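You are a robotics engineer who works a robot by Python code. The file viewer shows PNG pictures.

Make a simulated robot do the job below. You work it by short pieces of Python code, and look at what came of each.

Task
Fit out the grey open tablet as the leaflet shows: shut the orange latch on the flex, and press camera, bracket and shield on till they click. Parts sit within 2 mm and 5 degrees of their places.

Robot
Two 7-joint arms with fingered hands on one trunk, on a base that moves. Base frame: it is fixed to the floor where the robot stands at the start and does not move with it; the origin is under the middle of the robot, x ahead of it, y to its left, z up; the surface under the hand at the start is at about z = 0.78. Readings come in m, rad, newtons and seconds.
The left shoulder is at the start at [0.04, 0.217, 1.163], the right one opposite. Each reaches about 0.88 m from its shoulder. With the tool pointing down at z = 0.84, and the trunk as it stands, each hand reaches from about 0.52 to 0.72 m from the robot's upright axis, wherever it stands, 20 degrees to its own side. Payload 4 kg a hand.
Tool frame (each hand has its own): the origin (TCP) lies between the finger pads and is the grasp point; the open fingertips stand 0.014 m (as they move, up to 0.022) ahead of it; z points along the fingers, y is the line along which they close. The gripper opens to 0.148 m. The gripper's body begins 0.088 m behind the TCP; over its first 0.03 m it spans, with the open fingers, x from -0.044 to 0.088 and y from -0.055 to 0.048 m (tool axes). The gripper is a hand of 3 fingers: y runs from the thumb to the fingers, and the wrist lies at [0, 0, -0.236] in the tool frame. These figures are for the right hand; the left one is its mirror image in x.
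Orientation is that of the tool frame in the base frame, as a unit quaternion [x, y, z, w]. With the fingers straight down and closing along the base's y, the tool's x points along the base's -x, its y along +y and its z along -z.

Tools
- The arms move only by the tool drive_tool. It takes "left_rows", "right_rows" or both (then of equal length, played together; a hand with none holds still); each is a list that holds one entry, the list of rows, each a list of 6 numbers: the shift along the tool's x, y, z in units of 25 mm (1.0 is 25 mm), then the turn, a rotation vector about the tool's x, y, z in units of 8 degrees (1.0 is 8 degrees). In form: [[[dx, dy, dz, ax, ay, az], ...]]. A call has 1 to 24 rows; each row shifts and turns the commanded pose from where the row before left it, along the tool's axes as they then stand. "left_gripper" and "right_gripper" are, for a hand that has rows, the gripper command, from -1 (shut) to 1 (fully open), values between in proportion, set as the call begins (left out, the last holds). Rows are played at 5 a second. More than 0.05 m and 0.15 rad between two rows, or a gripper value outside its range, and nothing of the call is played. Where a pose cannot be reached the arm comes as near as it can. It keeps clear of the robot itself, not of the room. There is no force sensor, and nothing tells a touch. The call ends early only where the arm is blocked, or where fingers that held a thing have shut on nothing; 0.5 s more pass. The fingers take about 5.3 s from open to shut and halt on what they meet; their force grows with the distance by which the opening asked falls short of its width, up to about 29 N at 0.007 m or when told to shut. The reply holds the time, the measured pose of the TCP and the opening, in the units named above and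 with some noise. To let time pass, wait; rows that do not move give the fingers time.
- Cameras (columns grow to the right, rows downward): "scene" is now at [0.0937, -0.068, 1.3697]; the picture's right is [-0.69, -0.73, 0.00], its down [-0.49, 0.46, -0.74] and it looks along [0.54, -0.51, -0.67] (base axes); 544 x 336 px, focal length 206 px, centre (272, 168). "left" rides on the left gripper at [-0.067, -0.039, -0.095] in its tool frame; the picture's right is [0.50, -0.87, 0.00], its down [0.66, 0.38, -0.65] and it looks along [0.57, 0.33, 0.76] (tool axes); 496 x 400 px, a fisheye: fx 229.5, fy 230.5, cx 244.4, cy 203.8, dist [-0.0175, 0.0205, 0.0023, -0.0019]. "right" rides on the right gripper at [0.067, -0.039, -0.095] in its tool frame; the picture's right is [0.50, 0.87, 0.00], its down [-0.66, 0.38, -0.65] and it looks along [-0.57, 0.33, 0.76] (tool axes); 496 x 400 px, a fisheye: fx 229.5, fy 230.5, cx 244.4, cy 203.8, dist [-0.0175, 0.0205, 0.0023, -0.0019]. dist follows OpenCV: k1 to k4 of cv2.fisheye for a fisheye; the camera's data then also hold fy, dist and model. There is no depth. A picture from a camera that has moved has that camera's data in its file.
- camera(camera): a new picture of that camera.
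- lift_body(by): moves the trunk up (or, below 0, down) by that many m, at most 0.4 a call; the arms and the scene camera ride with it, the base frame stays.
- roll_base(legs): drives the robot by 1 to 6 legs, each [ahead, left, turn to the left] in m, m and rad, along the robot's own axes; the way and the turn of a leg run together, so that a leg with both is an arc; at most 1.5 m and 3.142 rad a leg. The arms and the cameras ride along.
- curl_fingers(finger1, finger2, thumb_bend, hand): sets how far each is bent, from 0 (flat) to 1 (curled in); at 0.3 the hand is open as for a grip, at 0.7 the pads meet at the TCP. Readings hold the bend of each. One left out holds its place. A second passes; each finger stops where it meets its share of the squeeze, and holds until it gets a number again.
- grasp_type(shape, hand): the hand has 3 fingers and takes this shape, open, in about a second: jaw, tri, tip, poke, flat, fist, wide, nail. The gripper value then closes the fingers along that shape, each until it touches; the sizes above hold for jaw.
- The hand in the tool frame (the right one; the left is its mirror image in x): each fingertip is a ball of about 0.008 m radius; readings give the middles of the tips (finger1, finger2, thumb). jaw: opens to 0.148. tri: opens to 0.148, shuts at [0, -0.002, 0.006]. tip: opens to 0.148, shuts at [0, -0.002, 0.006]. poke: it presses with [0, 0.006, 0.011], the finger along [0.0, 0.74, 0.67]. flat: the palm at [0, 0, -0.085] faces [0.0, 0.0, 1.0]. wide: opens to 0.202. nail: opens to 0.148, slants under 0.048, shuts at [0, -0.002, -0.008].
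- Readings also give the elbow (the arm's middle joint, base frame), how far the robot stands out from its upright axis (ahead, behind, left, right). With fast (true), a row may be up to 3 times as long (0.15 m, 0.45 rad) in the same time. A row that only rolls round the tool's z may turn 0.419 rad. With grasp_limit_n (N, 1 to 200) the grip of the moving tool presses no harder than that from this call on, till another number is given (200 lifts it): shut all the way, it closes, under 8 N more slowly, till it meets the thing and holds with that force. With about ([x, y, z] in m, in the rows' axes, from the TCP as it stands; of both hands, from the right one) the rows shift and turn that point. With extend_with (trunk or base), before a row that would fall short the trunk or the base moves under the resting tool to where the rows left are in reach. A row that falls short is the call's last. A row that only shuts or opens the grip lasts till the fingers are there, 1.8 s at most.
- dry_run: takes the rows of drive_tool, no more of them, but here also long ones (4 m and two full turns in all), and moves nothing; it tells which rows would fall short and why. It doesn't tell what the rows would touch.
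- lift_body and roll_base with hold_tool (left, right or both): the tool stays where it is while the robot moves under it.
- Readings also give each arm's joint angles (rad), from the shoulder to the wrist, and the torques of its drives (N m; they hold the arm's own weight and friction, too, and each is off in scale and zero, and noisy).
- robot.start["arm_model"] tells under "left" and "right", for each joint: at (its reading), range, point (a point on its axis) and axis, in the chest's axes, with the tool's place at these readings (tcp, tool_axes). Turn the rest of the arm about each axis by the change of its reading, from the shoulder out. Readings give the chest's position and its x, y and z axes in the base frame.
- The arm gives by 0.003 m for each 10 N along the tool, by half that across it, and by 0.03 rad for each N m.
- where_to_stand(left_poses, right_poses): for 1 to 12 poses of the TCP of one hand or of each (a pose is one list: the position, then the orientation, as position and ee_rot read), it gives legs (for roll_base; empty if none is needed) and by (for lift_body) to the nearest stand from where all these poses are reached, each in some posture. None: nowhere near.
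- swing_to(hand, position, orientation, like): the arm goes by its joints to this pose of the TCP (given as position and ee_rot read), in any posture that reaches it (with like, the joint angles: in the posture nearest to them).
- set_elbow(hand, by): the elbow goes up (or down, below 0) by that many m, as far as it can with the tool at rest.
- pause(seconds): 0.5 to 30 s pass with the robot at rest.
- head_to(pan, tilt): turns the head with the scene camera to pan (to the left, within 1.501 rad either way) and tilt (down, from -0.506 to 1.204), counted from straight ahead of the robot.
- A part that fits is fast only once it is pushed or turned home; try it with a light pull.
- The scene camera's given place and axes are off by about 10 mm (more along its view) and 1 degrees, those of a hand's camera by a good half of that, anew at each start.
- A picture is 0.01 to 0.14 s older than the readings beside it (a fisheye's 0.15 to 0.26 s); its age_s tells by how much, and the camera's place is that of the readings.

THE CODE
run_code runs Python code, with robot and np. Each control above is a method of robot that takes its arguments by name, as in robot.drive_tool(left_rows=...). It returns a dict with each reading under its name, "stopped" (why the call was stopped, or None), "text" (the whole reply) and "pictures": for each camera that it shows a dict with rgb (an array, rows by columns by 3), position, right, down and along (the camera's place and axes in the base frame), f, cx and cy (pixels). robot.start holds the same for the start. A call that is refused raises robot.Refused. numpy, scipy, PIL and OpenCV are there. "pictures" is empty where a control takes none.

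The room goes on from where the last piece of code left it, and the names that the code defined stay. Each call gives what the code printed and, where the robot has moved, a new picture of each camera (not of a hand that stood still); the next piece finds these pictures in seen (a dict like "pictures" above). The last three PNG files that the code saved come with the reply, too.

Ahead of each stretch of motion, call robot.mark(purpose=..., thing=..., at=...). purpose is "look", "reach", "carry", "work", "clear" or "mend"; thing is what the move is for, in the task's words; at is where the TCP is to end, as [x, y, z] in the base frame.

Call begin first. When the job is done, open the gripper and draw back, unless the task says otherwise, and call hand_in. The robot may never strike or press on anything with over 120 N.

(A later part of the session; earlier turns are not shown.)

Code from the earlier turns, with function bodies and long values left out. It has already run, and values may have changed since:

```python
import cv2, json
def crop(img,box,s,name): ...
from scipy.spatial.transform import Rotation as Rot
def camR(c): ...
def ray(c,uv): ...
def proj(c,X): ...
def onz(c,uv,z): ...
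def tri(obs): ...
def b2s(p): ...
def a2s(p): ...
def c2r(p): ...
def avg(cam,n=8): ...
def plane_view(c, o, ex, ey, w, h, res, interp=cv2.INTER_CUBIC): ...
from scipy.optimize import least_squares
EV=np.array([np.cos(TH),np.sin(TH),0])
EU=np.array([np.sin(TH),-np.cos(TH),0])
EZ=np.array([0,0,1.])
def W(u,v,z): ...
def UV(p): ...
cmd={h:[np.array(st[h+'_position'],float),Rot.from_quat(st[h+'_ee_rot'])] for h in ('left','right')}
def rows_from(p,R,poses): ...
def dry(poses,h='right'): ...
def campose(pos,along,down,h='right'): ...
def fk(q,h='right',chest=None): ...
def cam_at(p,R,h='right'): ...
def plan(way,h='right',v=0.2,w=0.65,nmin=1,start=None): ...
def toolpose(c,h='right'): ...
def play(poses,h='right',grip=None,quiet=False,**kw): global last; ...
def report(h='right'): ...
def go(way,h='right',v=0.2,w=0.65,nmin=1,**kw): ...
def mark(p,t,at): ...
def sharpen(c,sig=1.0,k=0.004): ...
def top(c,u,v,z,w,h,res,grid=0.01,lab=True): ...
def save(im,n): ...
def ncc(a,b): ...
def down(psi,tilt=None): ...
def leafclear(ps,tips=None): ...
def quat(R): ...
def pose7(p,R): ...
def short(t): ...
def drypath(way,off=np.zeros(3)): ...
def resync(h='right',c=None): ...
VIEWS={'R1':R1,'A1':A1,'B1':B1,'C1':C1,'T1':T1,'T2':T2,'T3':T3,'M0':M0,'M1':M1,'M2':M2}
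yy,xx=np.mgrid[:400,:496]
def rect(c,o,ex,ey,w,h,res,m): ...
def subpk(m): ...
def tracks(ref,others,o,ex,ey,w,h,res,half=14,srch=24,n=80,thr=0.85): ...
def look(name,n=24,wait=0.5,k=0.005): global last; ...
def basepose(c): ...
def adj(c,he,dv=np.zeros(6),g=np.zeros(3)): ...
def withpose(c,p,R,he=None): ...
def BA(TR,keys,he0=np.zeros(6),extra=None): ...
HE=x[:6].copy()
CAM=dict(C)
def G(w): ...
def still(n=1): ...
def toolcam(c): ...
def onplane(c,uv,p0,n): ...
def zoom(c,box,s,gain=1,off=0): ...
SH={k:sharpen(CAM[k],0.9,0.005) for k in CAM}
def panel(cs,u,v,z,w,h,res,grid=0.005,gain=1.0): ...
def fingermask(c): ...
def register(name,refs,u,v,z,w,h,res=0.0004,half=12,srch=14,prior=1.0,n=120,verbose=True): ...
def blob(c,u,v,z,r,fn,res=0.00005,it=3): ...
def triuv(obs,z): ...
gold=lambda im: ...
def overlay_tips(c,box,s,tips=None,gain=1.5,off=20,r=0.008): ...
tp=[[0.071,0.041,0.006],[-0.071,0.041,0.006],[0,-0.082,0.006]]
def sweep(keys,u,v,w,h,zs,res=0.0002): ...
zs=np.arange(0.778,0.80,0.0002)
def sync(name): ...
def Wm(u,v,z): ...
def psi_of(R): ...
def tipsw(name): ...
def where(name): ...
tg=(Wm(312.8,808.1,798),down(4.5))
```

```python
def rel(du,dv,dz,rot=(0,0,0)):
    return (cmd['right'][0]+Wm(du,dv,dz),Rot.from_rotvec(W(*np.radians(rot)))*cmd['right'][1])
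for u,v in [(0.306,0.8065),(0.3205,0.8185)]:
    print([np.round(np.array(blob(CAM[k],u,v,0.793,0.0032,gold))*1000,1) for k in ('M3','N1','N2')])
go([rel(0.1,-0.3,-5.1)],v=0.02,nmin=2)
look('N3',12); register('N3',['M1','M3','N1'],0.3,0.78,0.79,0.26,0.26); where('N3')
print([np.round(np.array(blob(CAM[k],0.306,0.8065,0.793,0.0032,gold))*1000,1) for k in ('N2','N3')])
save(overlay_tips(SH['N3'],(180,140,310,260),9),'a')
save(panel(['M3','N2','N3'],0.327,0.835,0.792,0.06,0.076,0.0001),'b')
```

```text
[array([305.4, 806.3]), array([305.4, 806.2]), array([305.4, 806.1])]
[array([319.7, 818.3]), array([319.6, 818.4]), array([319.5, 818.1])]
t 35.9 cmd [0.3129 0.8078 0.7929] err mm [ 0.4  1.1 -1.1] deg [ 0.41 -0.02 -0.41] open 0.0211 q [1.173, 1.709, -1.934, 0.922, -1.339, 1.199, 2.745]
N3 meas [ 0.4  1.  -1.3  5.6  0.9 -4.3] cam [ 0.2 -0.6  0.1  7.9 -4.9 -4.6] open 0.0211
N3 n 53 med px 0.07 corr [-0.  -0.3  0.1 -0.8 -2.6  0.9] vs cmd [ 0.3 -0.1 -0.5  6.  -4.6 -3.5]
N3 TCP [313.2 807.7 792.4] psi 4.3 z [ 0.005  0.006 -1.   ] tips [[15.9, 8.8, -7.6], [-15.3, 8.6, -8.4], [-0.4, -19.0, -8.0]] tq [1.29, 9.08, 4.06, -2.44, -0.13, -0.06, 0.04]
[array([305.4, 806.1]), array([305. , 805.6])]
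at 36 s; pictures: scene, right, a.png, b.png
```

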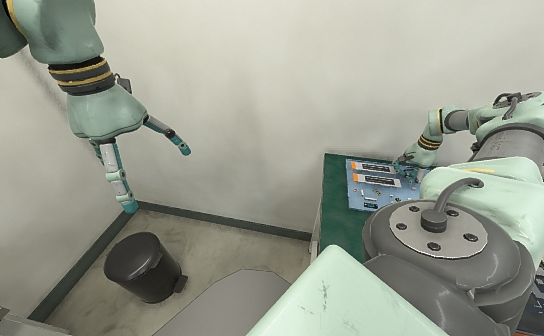

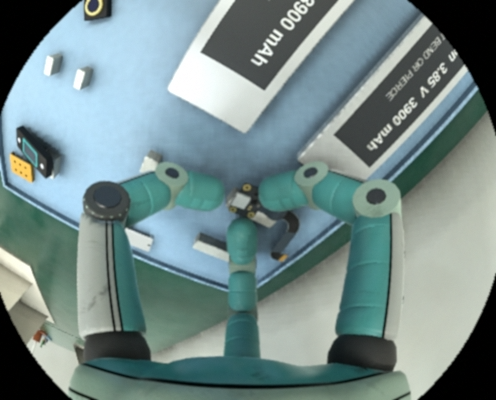

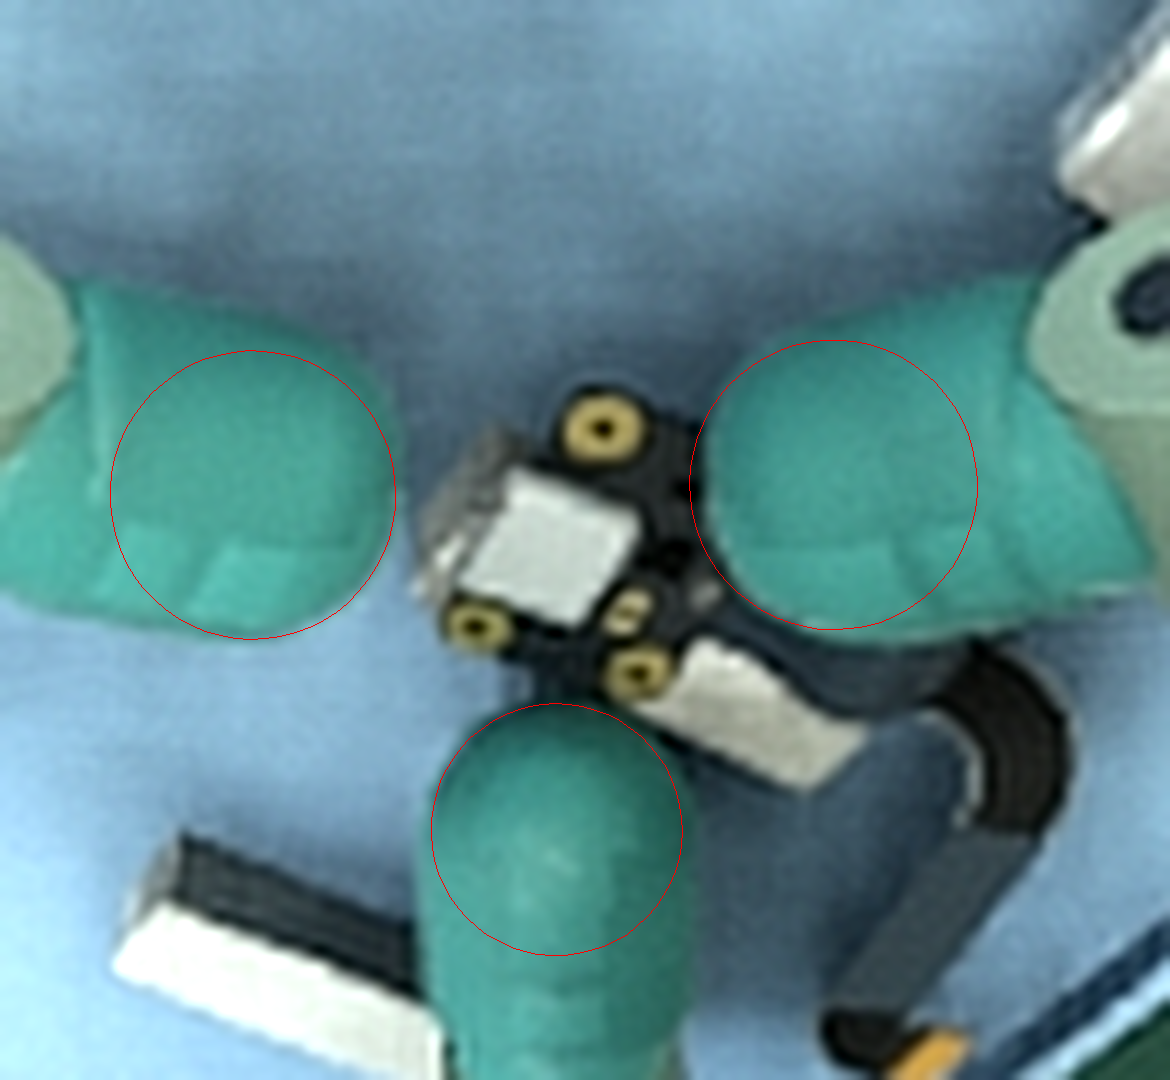

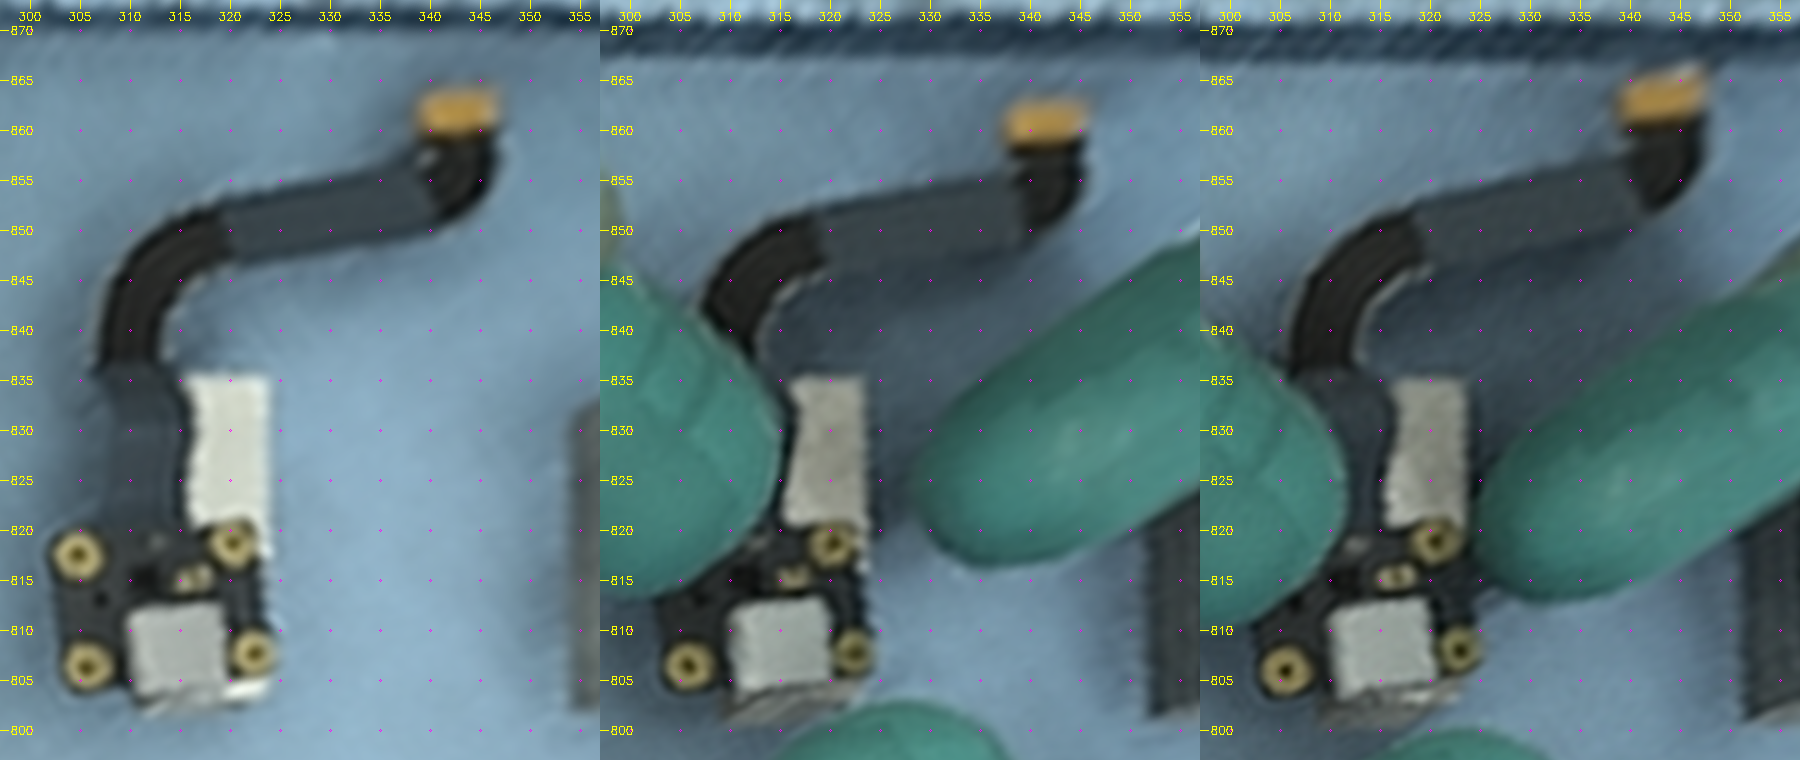

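```python
go([rel(-0.3,0.2,2.2)],v=0.02,nmin=1)
look('N4',12); register('N4',['M1','M3','N1'],0.3,0.78,0.79,0.26,0.26); where('N4')
print([np.round(np.array(blob(CAM[k],0.306,0.8065,0.793,0.0032,gold))*1000,1) for k in ('N2','N3','N4')])
save(panel(['N2','N3','N4'],0.327,0.835,0.792,0.06,0.076,0.0001),'b')
```

```text
t 37.0 cmd [0.3126 0.808  0.7951] err mm [ 0.7  0.1 -0.2] deg [ 0.32  0.05 -0.24] open 0.0211 q [1.171, 1.714, -1.922, 0.93, -1.353, 1.203, 2.751]
N4 meas [ 0.9  0.1 -0.2  5.6  0.9 -4.3] cam [-1.8 -1.5  0.6  6.4 -4.2 -5.1] open 0.0211
N4 n 54 med px 0.07 corr [ 0.4  0.  -1.   0.5 -2.4  1.5] vs cmd [ 0.  -0.6 -0.8  6.6 -4.1 -3.2]
N4 TCP [312.6 807.4 794.3] psi 4.3 z [ 0.004  0.007 -1.   ] tips [[15.9, 8.8, -7.6], [-15.3, 8.6, -8.4], [-0.4, -19.0, -8.0]] tq [0.79, 9.16, 3.69, -2.11, -0.1, -0.05, 0.01]
[array([305.4, 806.1]), array([305. , 805.6]), array([305. , 806.3])]
at 37 s; pictures: scene, b.png
```

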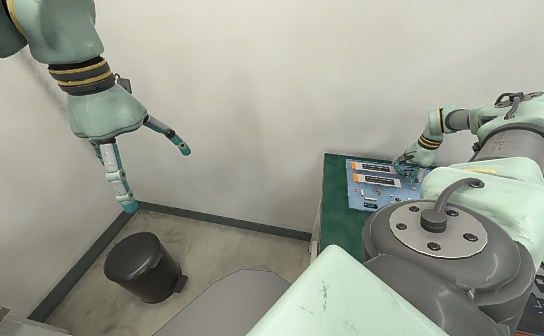

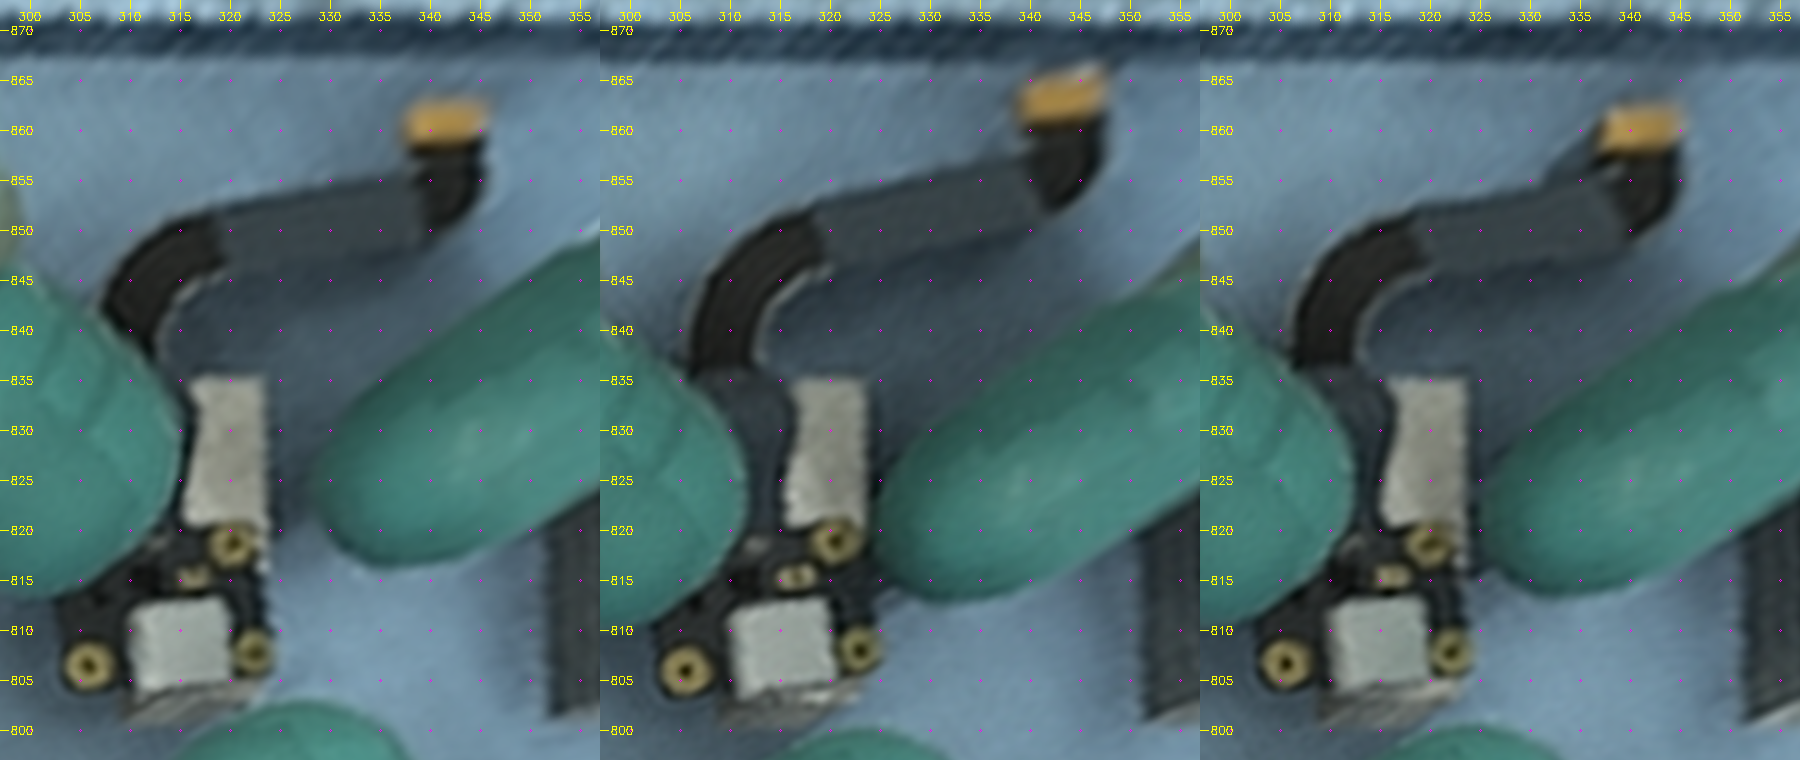

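```python
r=play(still(1),grip=-1,grasp_limit_n=5); print(r['text'][-200:]); print(r['right_fingertips'])
look('N5',16); register('N5',['M1','M3','N1'],0.3,0.78,0.79,0.26,0.26); where('N5')
save(overlay_tips(SH['N5'],(180,140,310,270),9),'a')
save(panel(['N4','N5'],0.327,0.835,0.792,0.06,0.076,0.0001),'b')
```

```text
t 38.9 cmd [0.3126 0.808  0.7951] err mm [ 0.8  0.3 -0.5] deg [ 0.32  0.05 -0.24] open 0.003 q [1.171, 1.714, -1.923, 0.93, -1.351, 1.203, 2.751]
nds out: [0.54, 0.276, 0.276, 0.866]
chest position: [0.0803, 0.0129, 1.1614]
chest axes: [[0.7479, 0.6638, -0.0031], [-0.6638, 0.7479, 0.0034], [0.0046, -0.0005, 1.0]]
head pan, tilt: [-0.759, 0.733]
[[0.0104, 0.0045, -0.0082], [-0.0093, 0.0054, -0.0082], [0.0002, -0.0091, -0.0078]]
N5 meas [ 0.9  0.1 -0.2  5.6  0.9 -4.3] cam [-1.7 -1.4  0.6  6.5 -4.2 -5.3] open 0.003
N5 n 52 med px 0.07 corr [ 0.4 -0.1 -0.8 -0.  -2.9  1.4] vs cmd [-0.  -0.7 -0.6  6.  -4.5 -3.3]
N5 TCP [312.6 807.3 794.5] psi 4.3 z [ 0.005  0.006 -1.   ] tips [[10.4, 4.5, -8.2], [-9.3, 5.4, -8.2], [0.2, -9.1, -7.8]] tq [0.77, 8.95, 4.05, -2.59, -0.09, -0.1, 0.04]
at 39 s; pictures: scene, right, a.png, b.png
```

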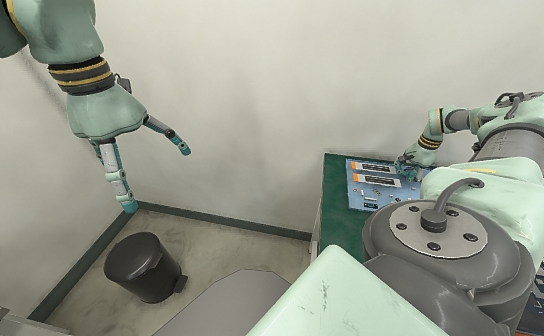

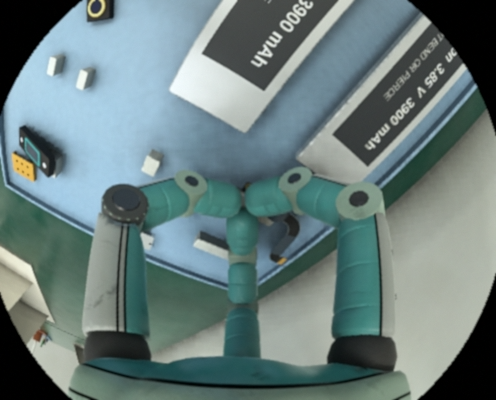

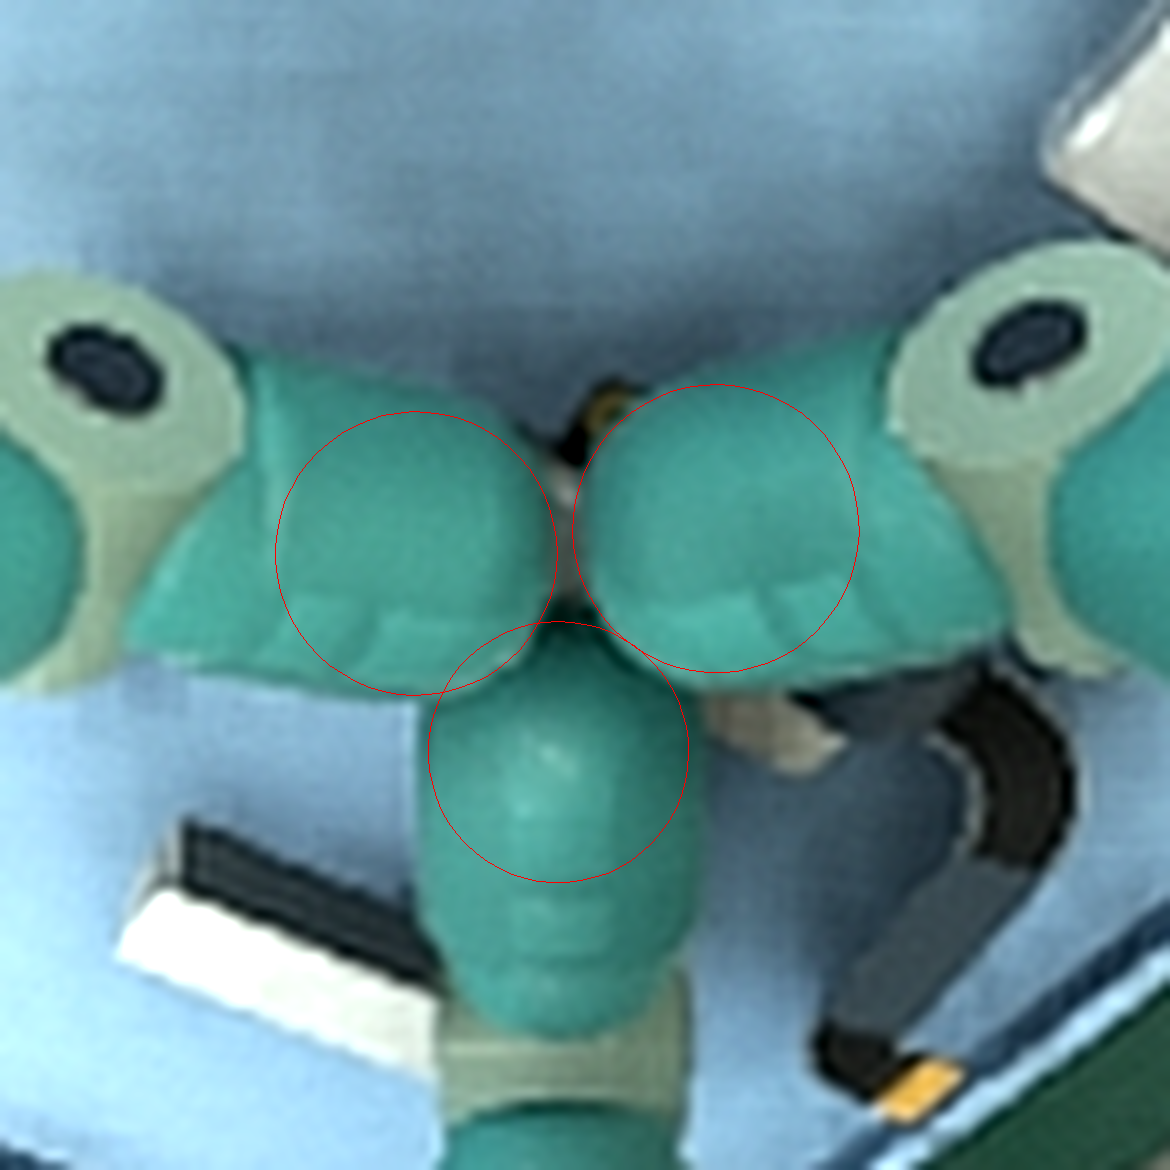

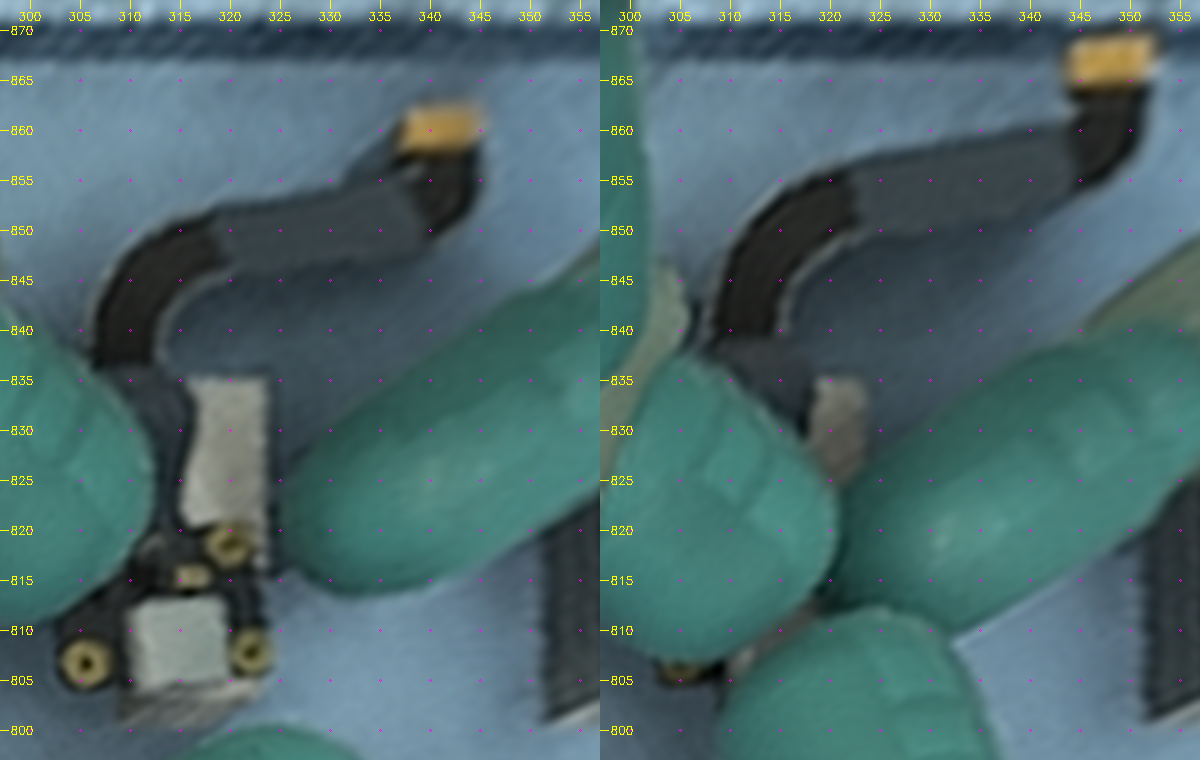

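```python
mark('carry','port with the flex',Wm(538,448,812))
go([rel(0,0,16)],v=0.04,nmin=2)
look('N6',16); register('N6',['M1','M3','N1'],0.3,0.76,0.79,0.26,0.22); where('N6')
save(np.hstack([overlay_tips(SH[k],(190,150,310,280),7) for k in ('N5','N6')]),'a')
```

```text
t 40.4 cmd [0.3126 0.808  0.8111] err mm [-0.2  1.5 -2.2] deg [ 0.32  0.05 -0.24] open 0.003 q [1.161, 1.74, -1.845, 0.951, -1.428, 1.258, 2.758]
N6 meas [-0.2  1.5 -2.2  5.6  0.9 -4.3] cam [-0.  -0.6 -0.   6.4 -4.9 -7. ] open 0.003
N6 n 57 med px 0.08 corr [-0.2 -0.1  0.1 -0.8 -1.9  2.3] vs cmd [-0.3  0.3 -1.   5.2 -3.9 -3.3]
N6 TCP [312.3 808.3 810.1] psi 4.3 z [ 0.004  0.005 -1.   ] tips [[10.4, 4.5, -8.2], [-9.3, 5.4, -8.2], [0.2, -9.1, -7.8]] tq [1.08, 10.05, 4.08, -1.86, -0.08, -0.08, 0.02]
at 41 s; pictures: scene, right, a.png
```

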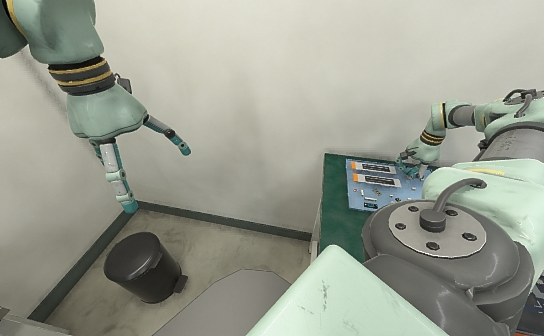

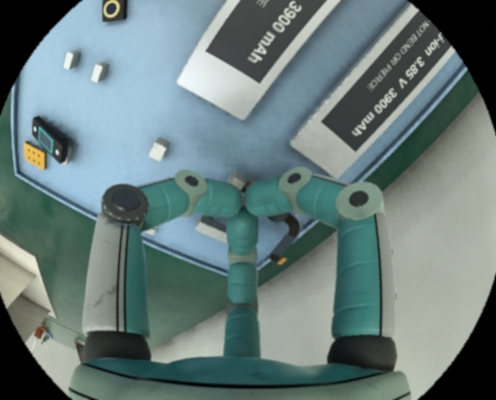

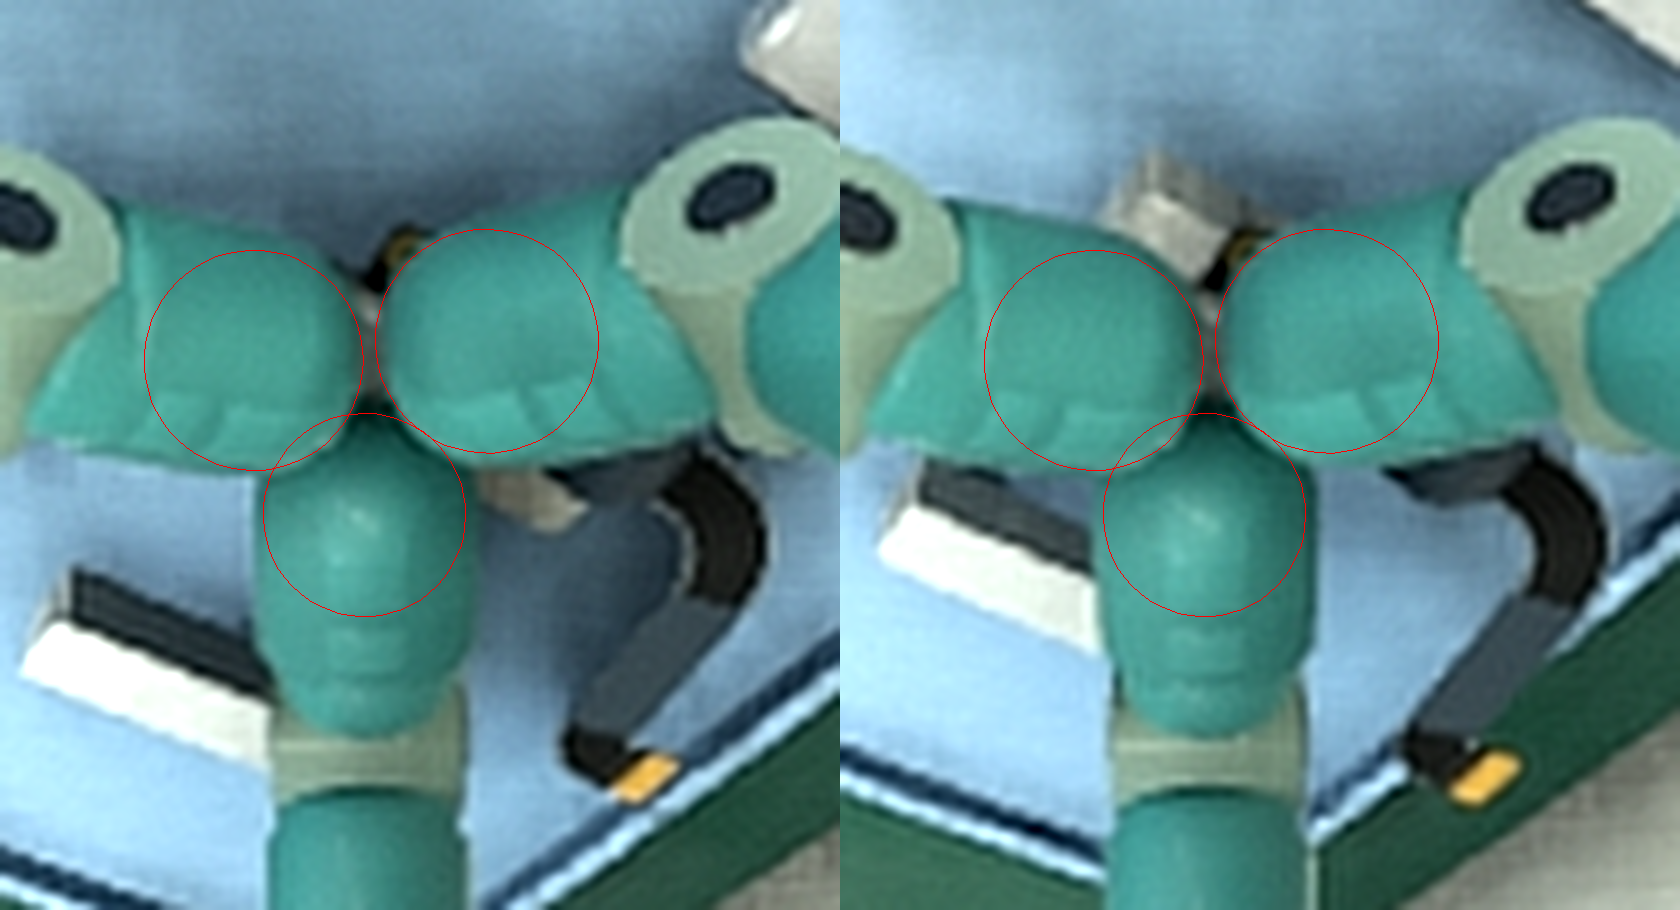

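```python
gold2=lambda im:im[...,0]-im[...,2]-40
print('tip',triuv([(k,blob(CAM[k],0.3465,0.865,0.787,0.006,gold2)) for k in ('M3','N1','N2')],0.787))
def toolview(c,z,w,h,res,x0=0,y0=0,grid=0.005,gain=1):
    # top view in hand axes: right = -x_tool, up = y_tool ; z = height above the TCP
    d=withpose(c,np.zeros(3),down(0)); 
    return panel([d],x0,y0,z,w,h,res,grid,gain)
def handcam(c): return withpose(c,np.zeros(3),down(0))
# part frame before the grasp
Rp0=Rot.from_rotvec(EZ*np.radians(4.5))*Rot.from_rotvec(EU*np.radians(-6.5)); Pp0=Wm(312.8,812.3,792.85)
def partview(c,Pp,Rp,x0,y0,z0,w,h,res,grid=0.005,gain=1):
    d=dict(c); d['position']=Rp.inv().apply(c['position']-Pp)
    for k in ('right','down','along'): d[k]=Rp.inv().apply(c[k])
    return panel([d],x0,y0,z0,w,h,res,grid,gain)
save(np.hstack([partview(SH[k],Pp0,Rp0,0.016,0.022,0,0.06,0.072,0.0001) for k in ('M1','M3','N2')]),'a')
save(np.hstack([toolview(SH['N6'],z,0.06,0.072,0.0001,0.016,0.026,gain=1.3) for z in (-0.002,0.0)]),'b')
```

```text
tip (array([346.13, 865.19, 786.86]), [array([ 0.1, -0. ]), array([ 0.2, -0.1]), array([-0.3,  0.1])])
at 41 s; pictures: a.png, b.png
```

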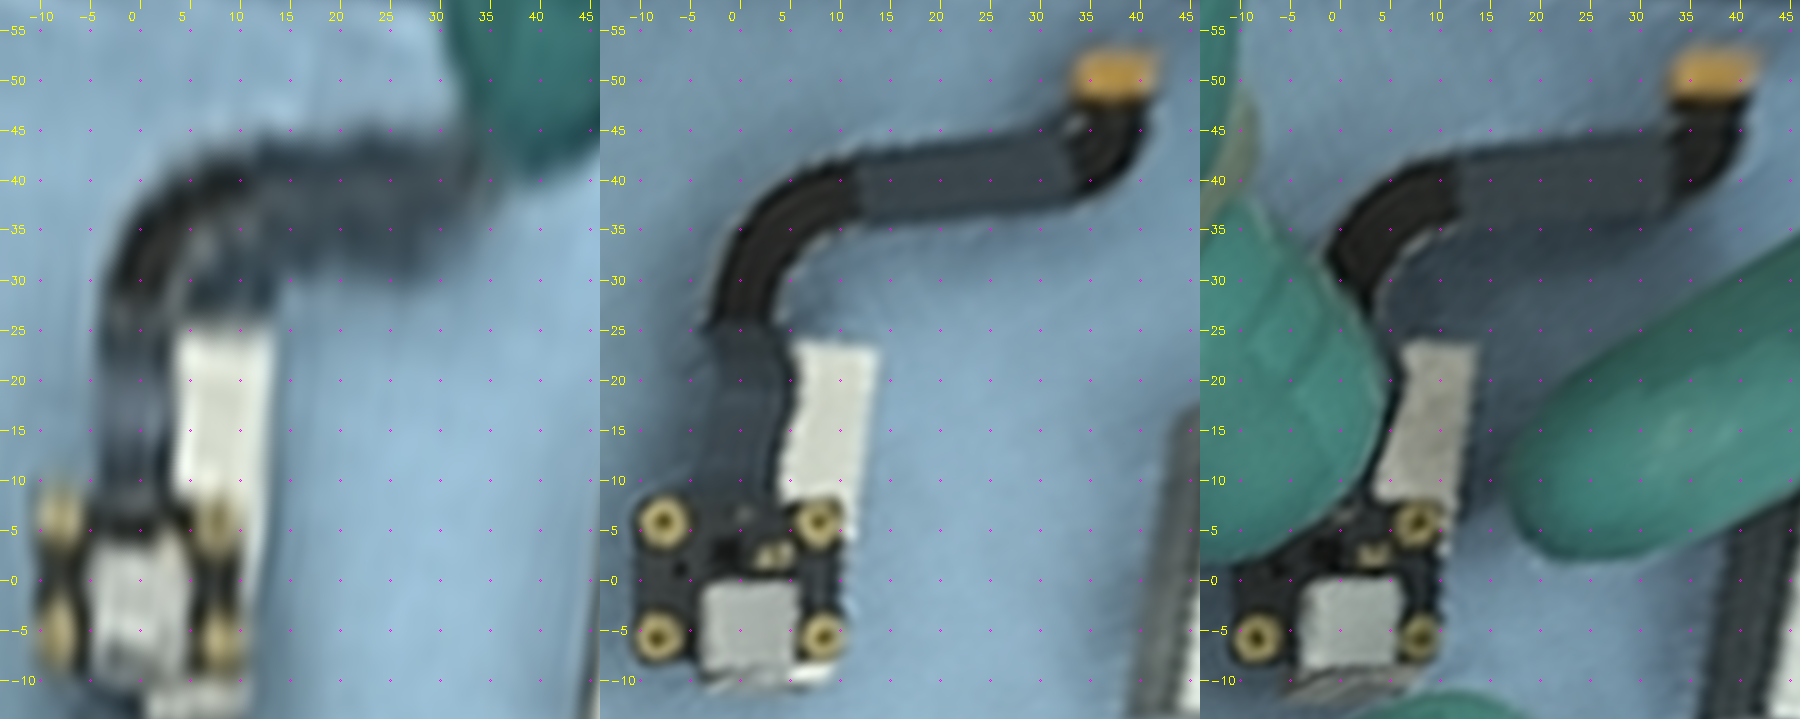

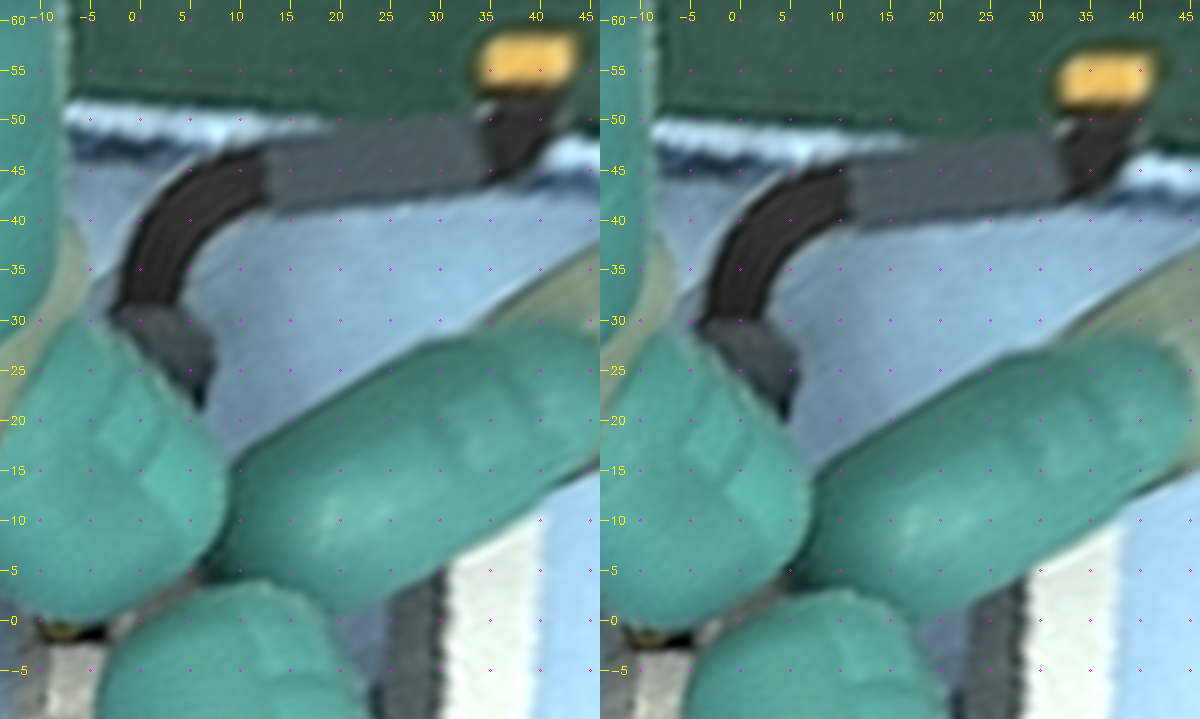

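```python
sync('N6')
tg=(Wm(539,448.1,830),down(90.6))
ps=plan([(Wm(330,780,845),down(12)),(Wm(510,480,850),down(85)),tg],v=0.17,w=0.6)
print(leafclear(ps)); t=short(dry(ps)); print(len(ps),t)
if t.startswith('every') and leafclear(ps).min()>0.008:
    play(ps)
    look('P1',32); register('P1',['T1','T2','R1'],0.47,0.45,0.809,0.2,0.2); where('P1')
    save(panel(['P1'],0.512,0.47,0.81,0.1,0.11,0.0001,gain=1.3),'a')
    save(np.hstack([toolview(SH[k],-0.002,0.06,0.072,0.0001,0.016,0.026,gain=1.5) for k in ('N6','P1')]),'b')
```

```text
[0.287 0.268 0.24  0.211 0.181 0.151 0.124 0.096 0.07  0.051 0.038 0.034 0.03  0.029]
14 every row is in reach
t 44.9 cmd [0.539  0.4481 0.83  ] err mm [-0.   0.5  0.8] deg [-0.27  0.31 -0.43] open 0.003 q [1.152, 2.559, -2.314, 1.477, -1.119, 0.85, 0.763]
P1 meas [ 0.1  0.4  0.8 -2.5  3.7 -7.4] cam [-0.3 -0.6  0.3 -1.2  3.8 -8.3] open 0.003
P1 n 20 med px 0.11 corr [-0.5 -0.9 -0.3 -0.9  1.   0.7] vs cmd [-0.6 -1.   0.2 -2.7  4.7 -7.2]
P1 TCP [538.4 447.1 830.2] psi 90.2 z [-0.005 -0.003 -1.   ] tips [[10.4, 4.5, -8.2], [-9.3, 5.4, -8.2], [0.2, -9.1, -7.8]] tq [-13.21, 6.54, 3.46, -1.98, -0.09, -0.09, 0.03]
at 45 s; pictures: scene, right, a.png, b.png
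```

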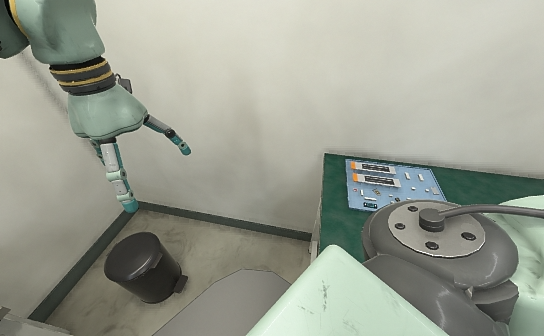

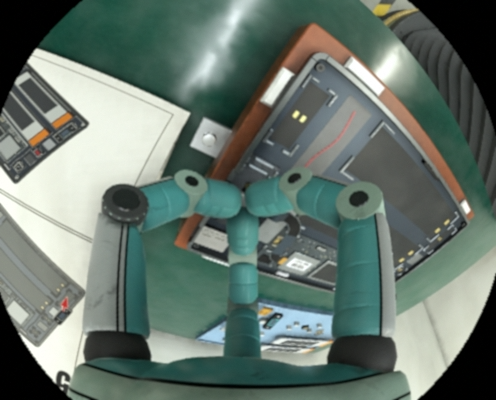

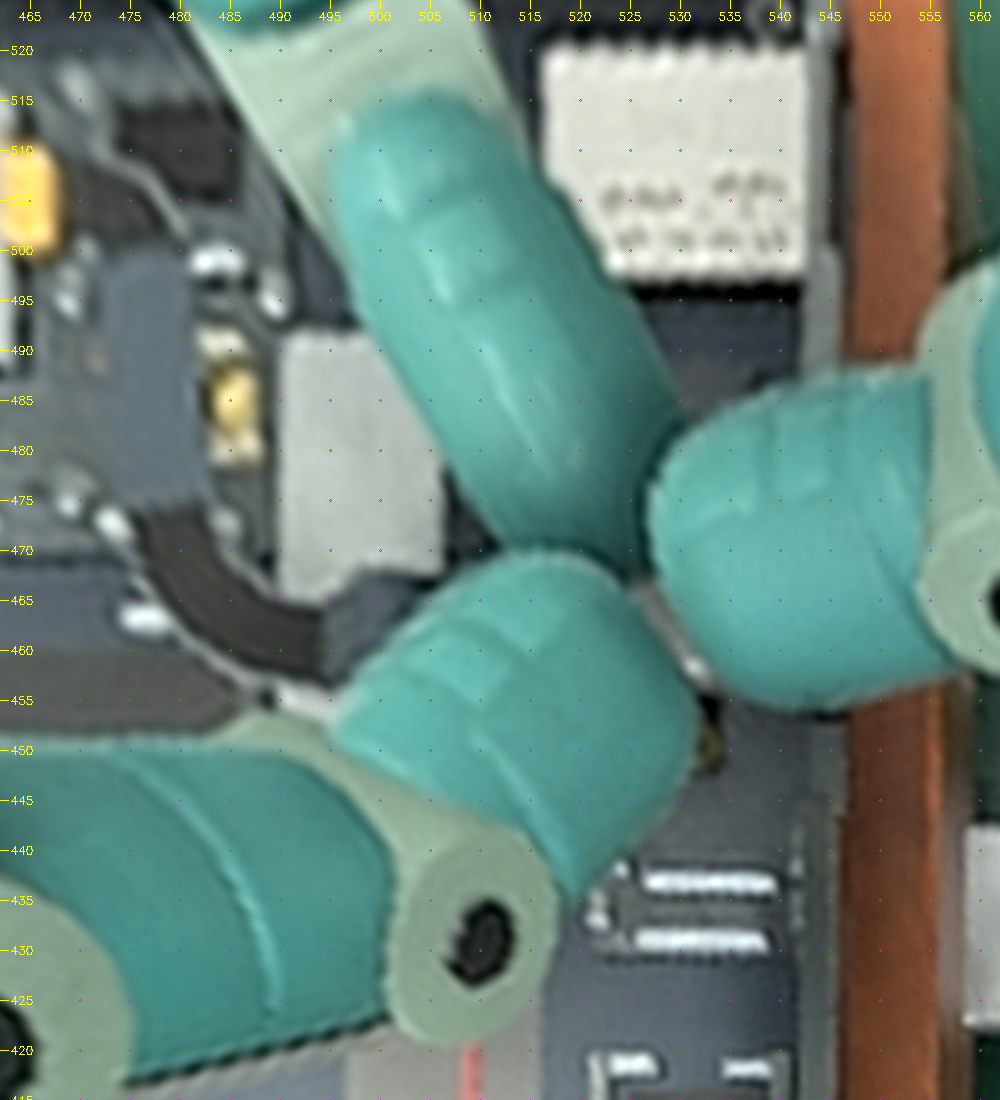

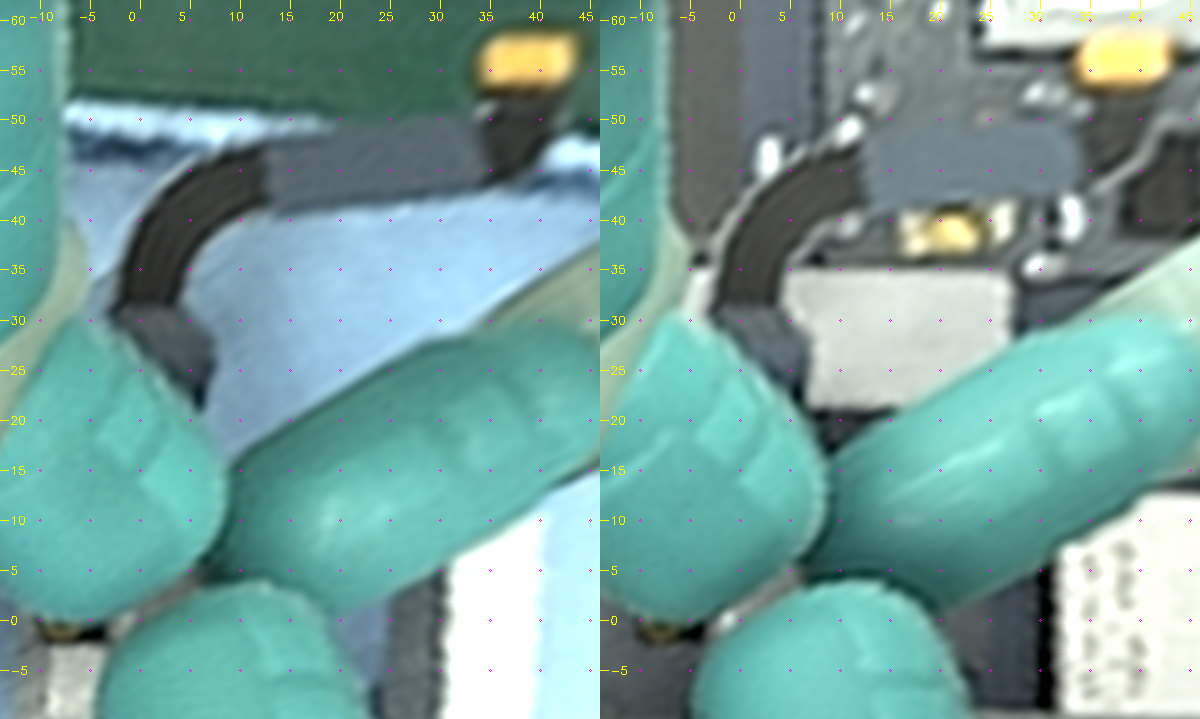

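```python
register('P1',['T1','T2','R1','A1','C1'],0.47,0.45,0.8085,0.22,0.22,res=0.0003,half=11,srch=10,n=250); where('P1')
sync('P1')
go([(Wm(539,447.8,817),down(90.65))],v=0.03,nmin=3)
look('P2',32); register('P2',['T1','T2','R1','A1','C1','P1'],0.47,0.45,0.8085,0.22,0.22,res=0.0003,half=11,srch=10,n=250); where('P2')
save(panel(['P2'],0.51,0.462,0.811,0.085,0.085,0.00008,gain=1.4),'a')
```

```text
P1 n 35 med px 0.1 corr [-0.3 -1.  -0.1 -0.8  0.1  1.1] vs cmd [-0.5 -1.1  0.5 -2.6  3.9 -6.8]
P1 TCP [538.5 447.  830.5] psi 90.2 z [-0.004 -0.003 -1.   ] tips [[10.4, 4.5, -8.2], [-9.3, 5.4, -8.2], [0.2, -9.1, -7.8]] tq [-13.21, 6.54, 3.46, -1.98, -0.09, -0.09, 0.03]
t 46.6 cmd [0.539  0.4478 0.817 ] err mm [ 0.5  0.4 -0.7] deg [-0.21 -0.14 -0.01] open 0.003 q [1.176, 2.543, -2.342, 1.47, -1.129, 0.817, 0.782]
P2 meas [ 0.5  0.5 -0.5 -3.7 -2.5 -0.1] cam [ 0.4 -0.   0.1  1.9 -2.8  1.4] open 0.003
P2 n 56 med px 0.11 corr [-0.5 -0.3  0.6 -1.2 -1.   0.5] vs cmd [-0.1 -0.   0.4 -2.1 -3.6  1.1]
P2 TCP [538.9 447.8 817.4] psi 90.7 z [ 0.004 -0.002 -1.   ] tips [[10.4, 4.5, -8.2], [-9.3, 5.4, -8.2], [0.2, -9.1, -7.8]] tq [-13.31, 6.09, 3.55, -2.17, -0.13, -0.08, 0.04]
at 47 s; pictures: scene, right, a.png
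```

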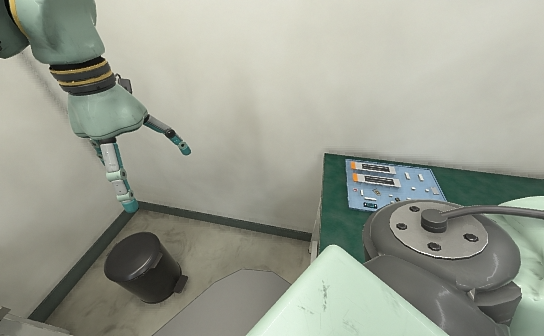

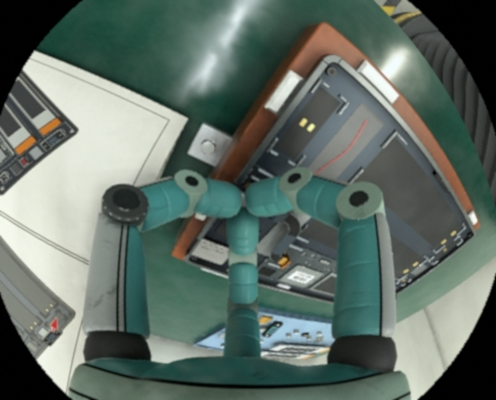

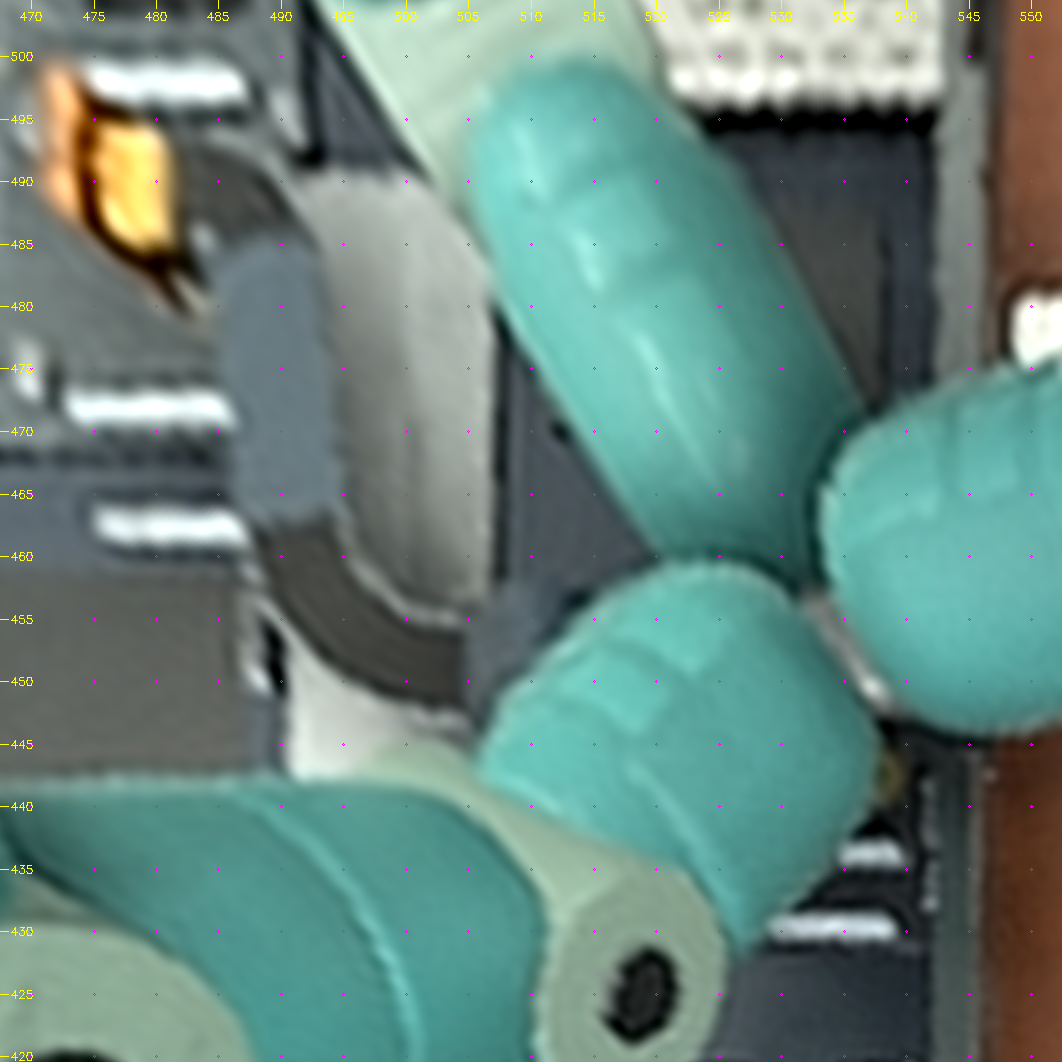

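```python
TREF=['T1','T2','R1','A1','C1','P1','P2']
def treg(name,n=24,u=0.47,v=0.45,w=0.22,h=0.22,**kw):
    look(name,n); e=register(name,TREF,u,v,0.8085,w,h,res=0.0003,half=11,srch=10,n=250,**kw); where(name); return e
go([rel(-0.2,0,-4.4)],v=0.012,nmin=2)
treg('P3',32)
save(panel(['P3'],0.51,0.462,0.811,0.085,0.085,0.00008,gain=1.4),'a')
save(np.hstack([toolview(SH[k],-0.002,0.06,0.072,0.0001,0.016,0.026,gain=1.5) for k in ('P1','P3')]),'b')
```

```text
t 47.9 cmd [0.5388 0.4478 0.8126] err mm [-1.2  0.2 -0.3] deg [-0.21 -0.14 -0.01] open 0.0031 q [1.185, 2.539, -2.351, 1.468, -1.131, 0.808, 0.789]
P3 meas [-0.9  0.6 -0.2 -3.7 -2.5 -0.1] cam [ 0.5  1.4  0.2 -1.8 -4.7  1.3] open 0.0031
P3 n 57 med px 0.09 corr [-0.1 -0.7  0.4  0.6  0.8  0.8] vs cmd [-0.3  0.3  0.4 -2.2 -2.8  1.3]
P3 TCP [538.5 448.1 813. ] psi 90.7 z [ 0.003 -0.002 -1.   ] tips [[10.4, 4.5, -8.2], [-9.3, 5.4, -8.2], [0.2, -9.1, -7.8]] tq [-13.0, 5.9, 3.48, -1.82, -0.17, -0.1, 0.1]
at 48 s; pictures: scene, right, a.png, b.png
```

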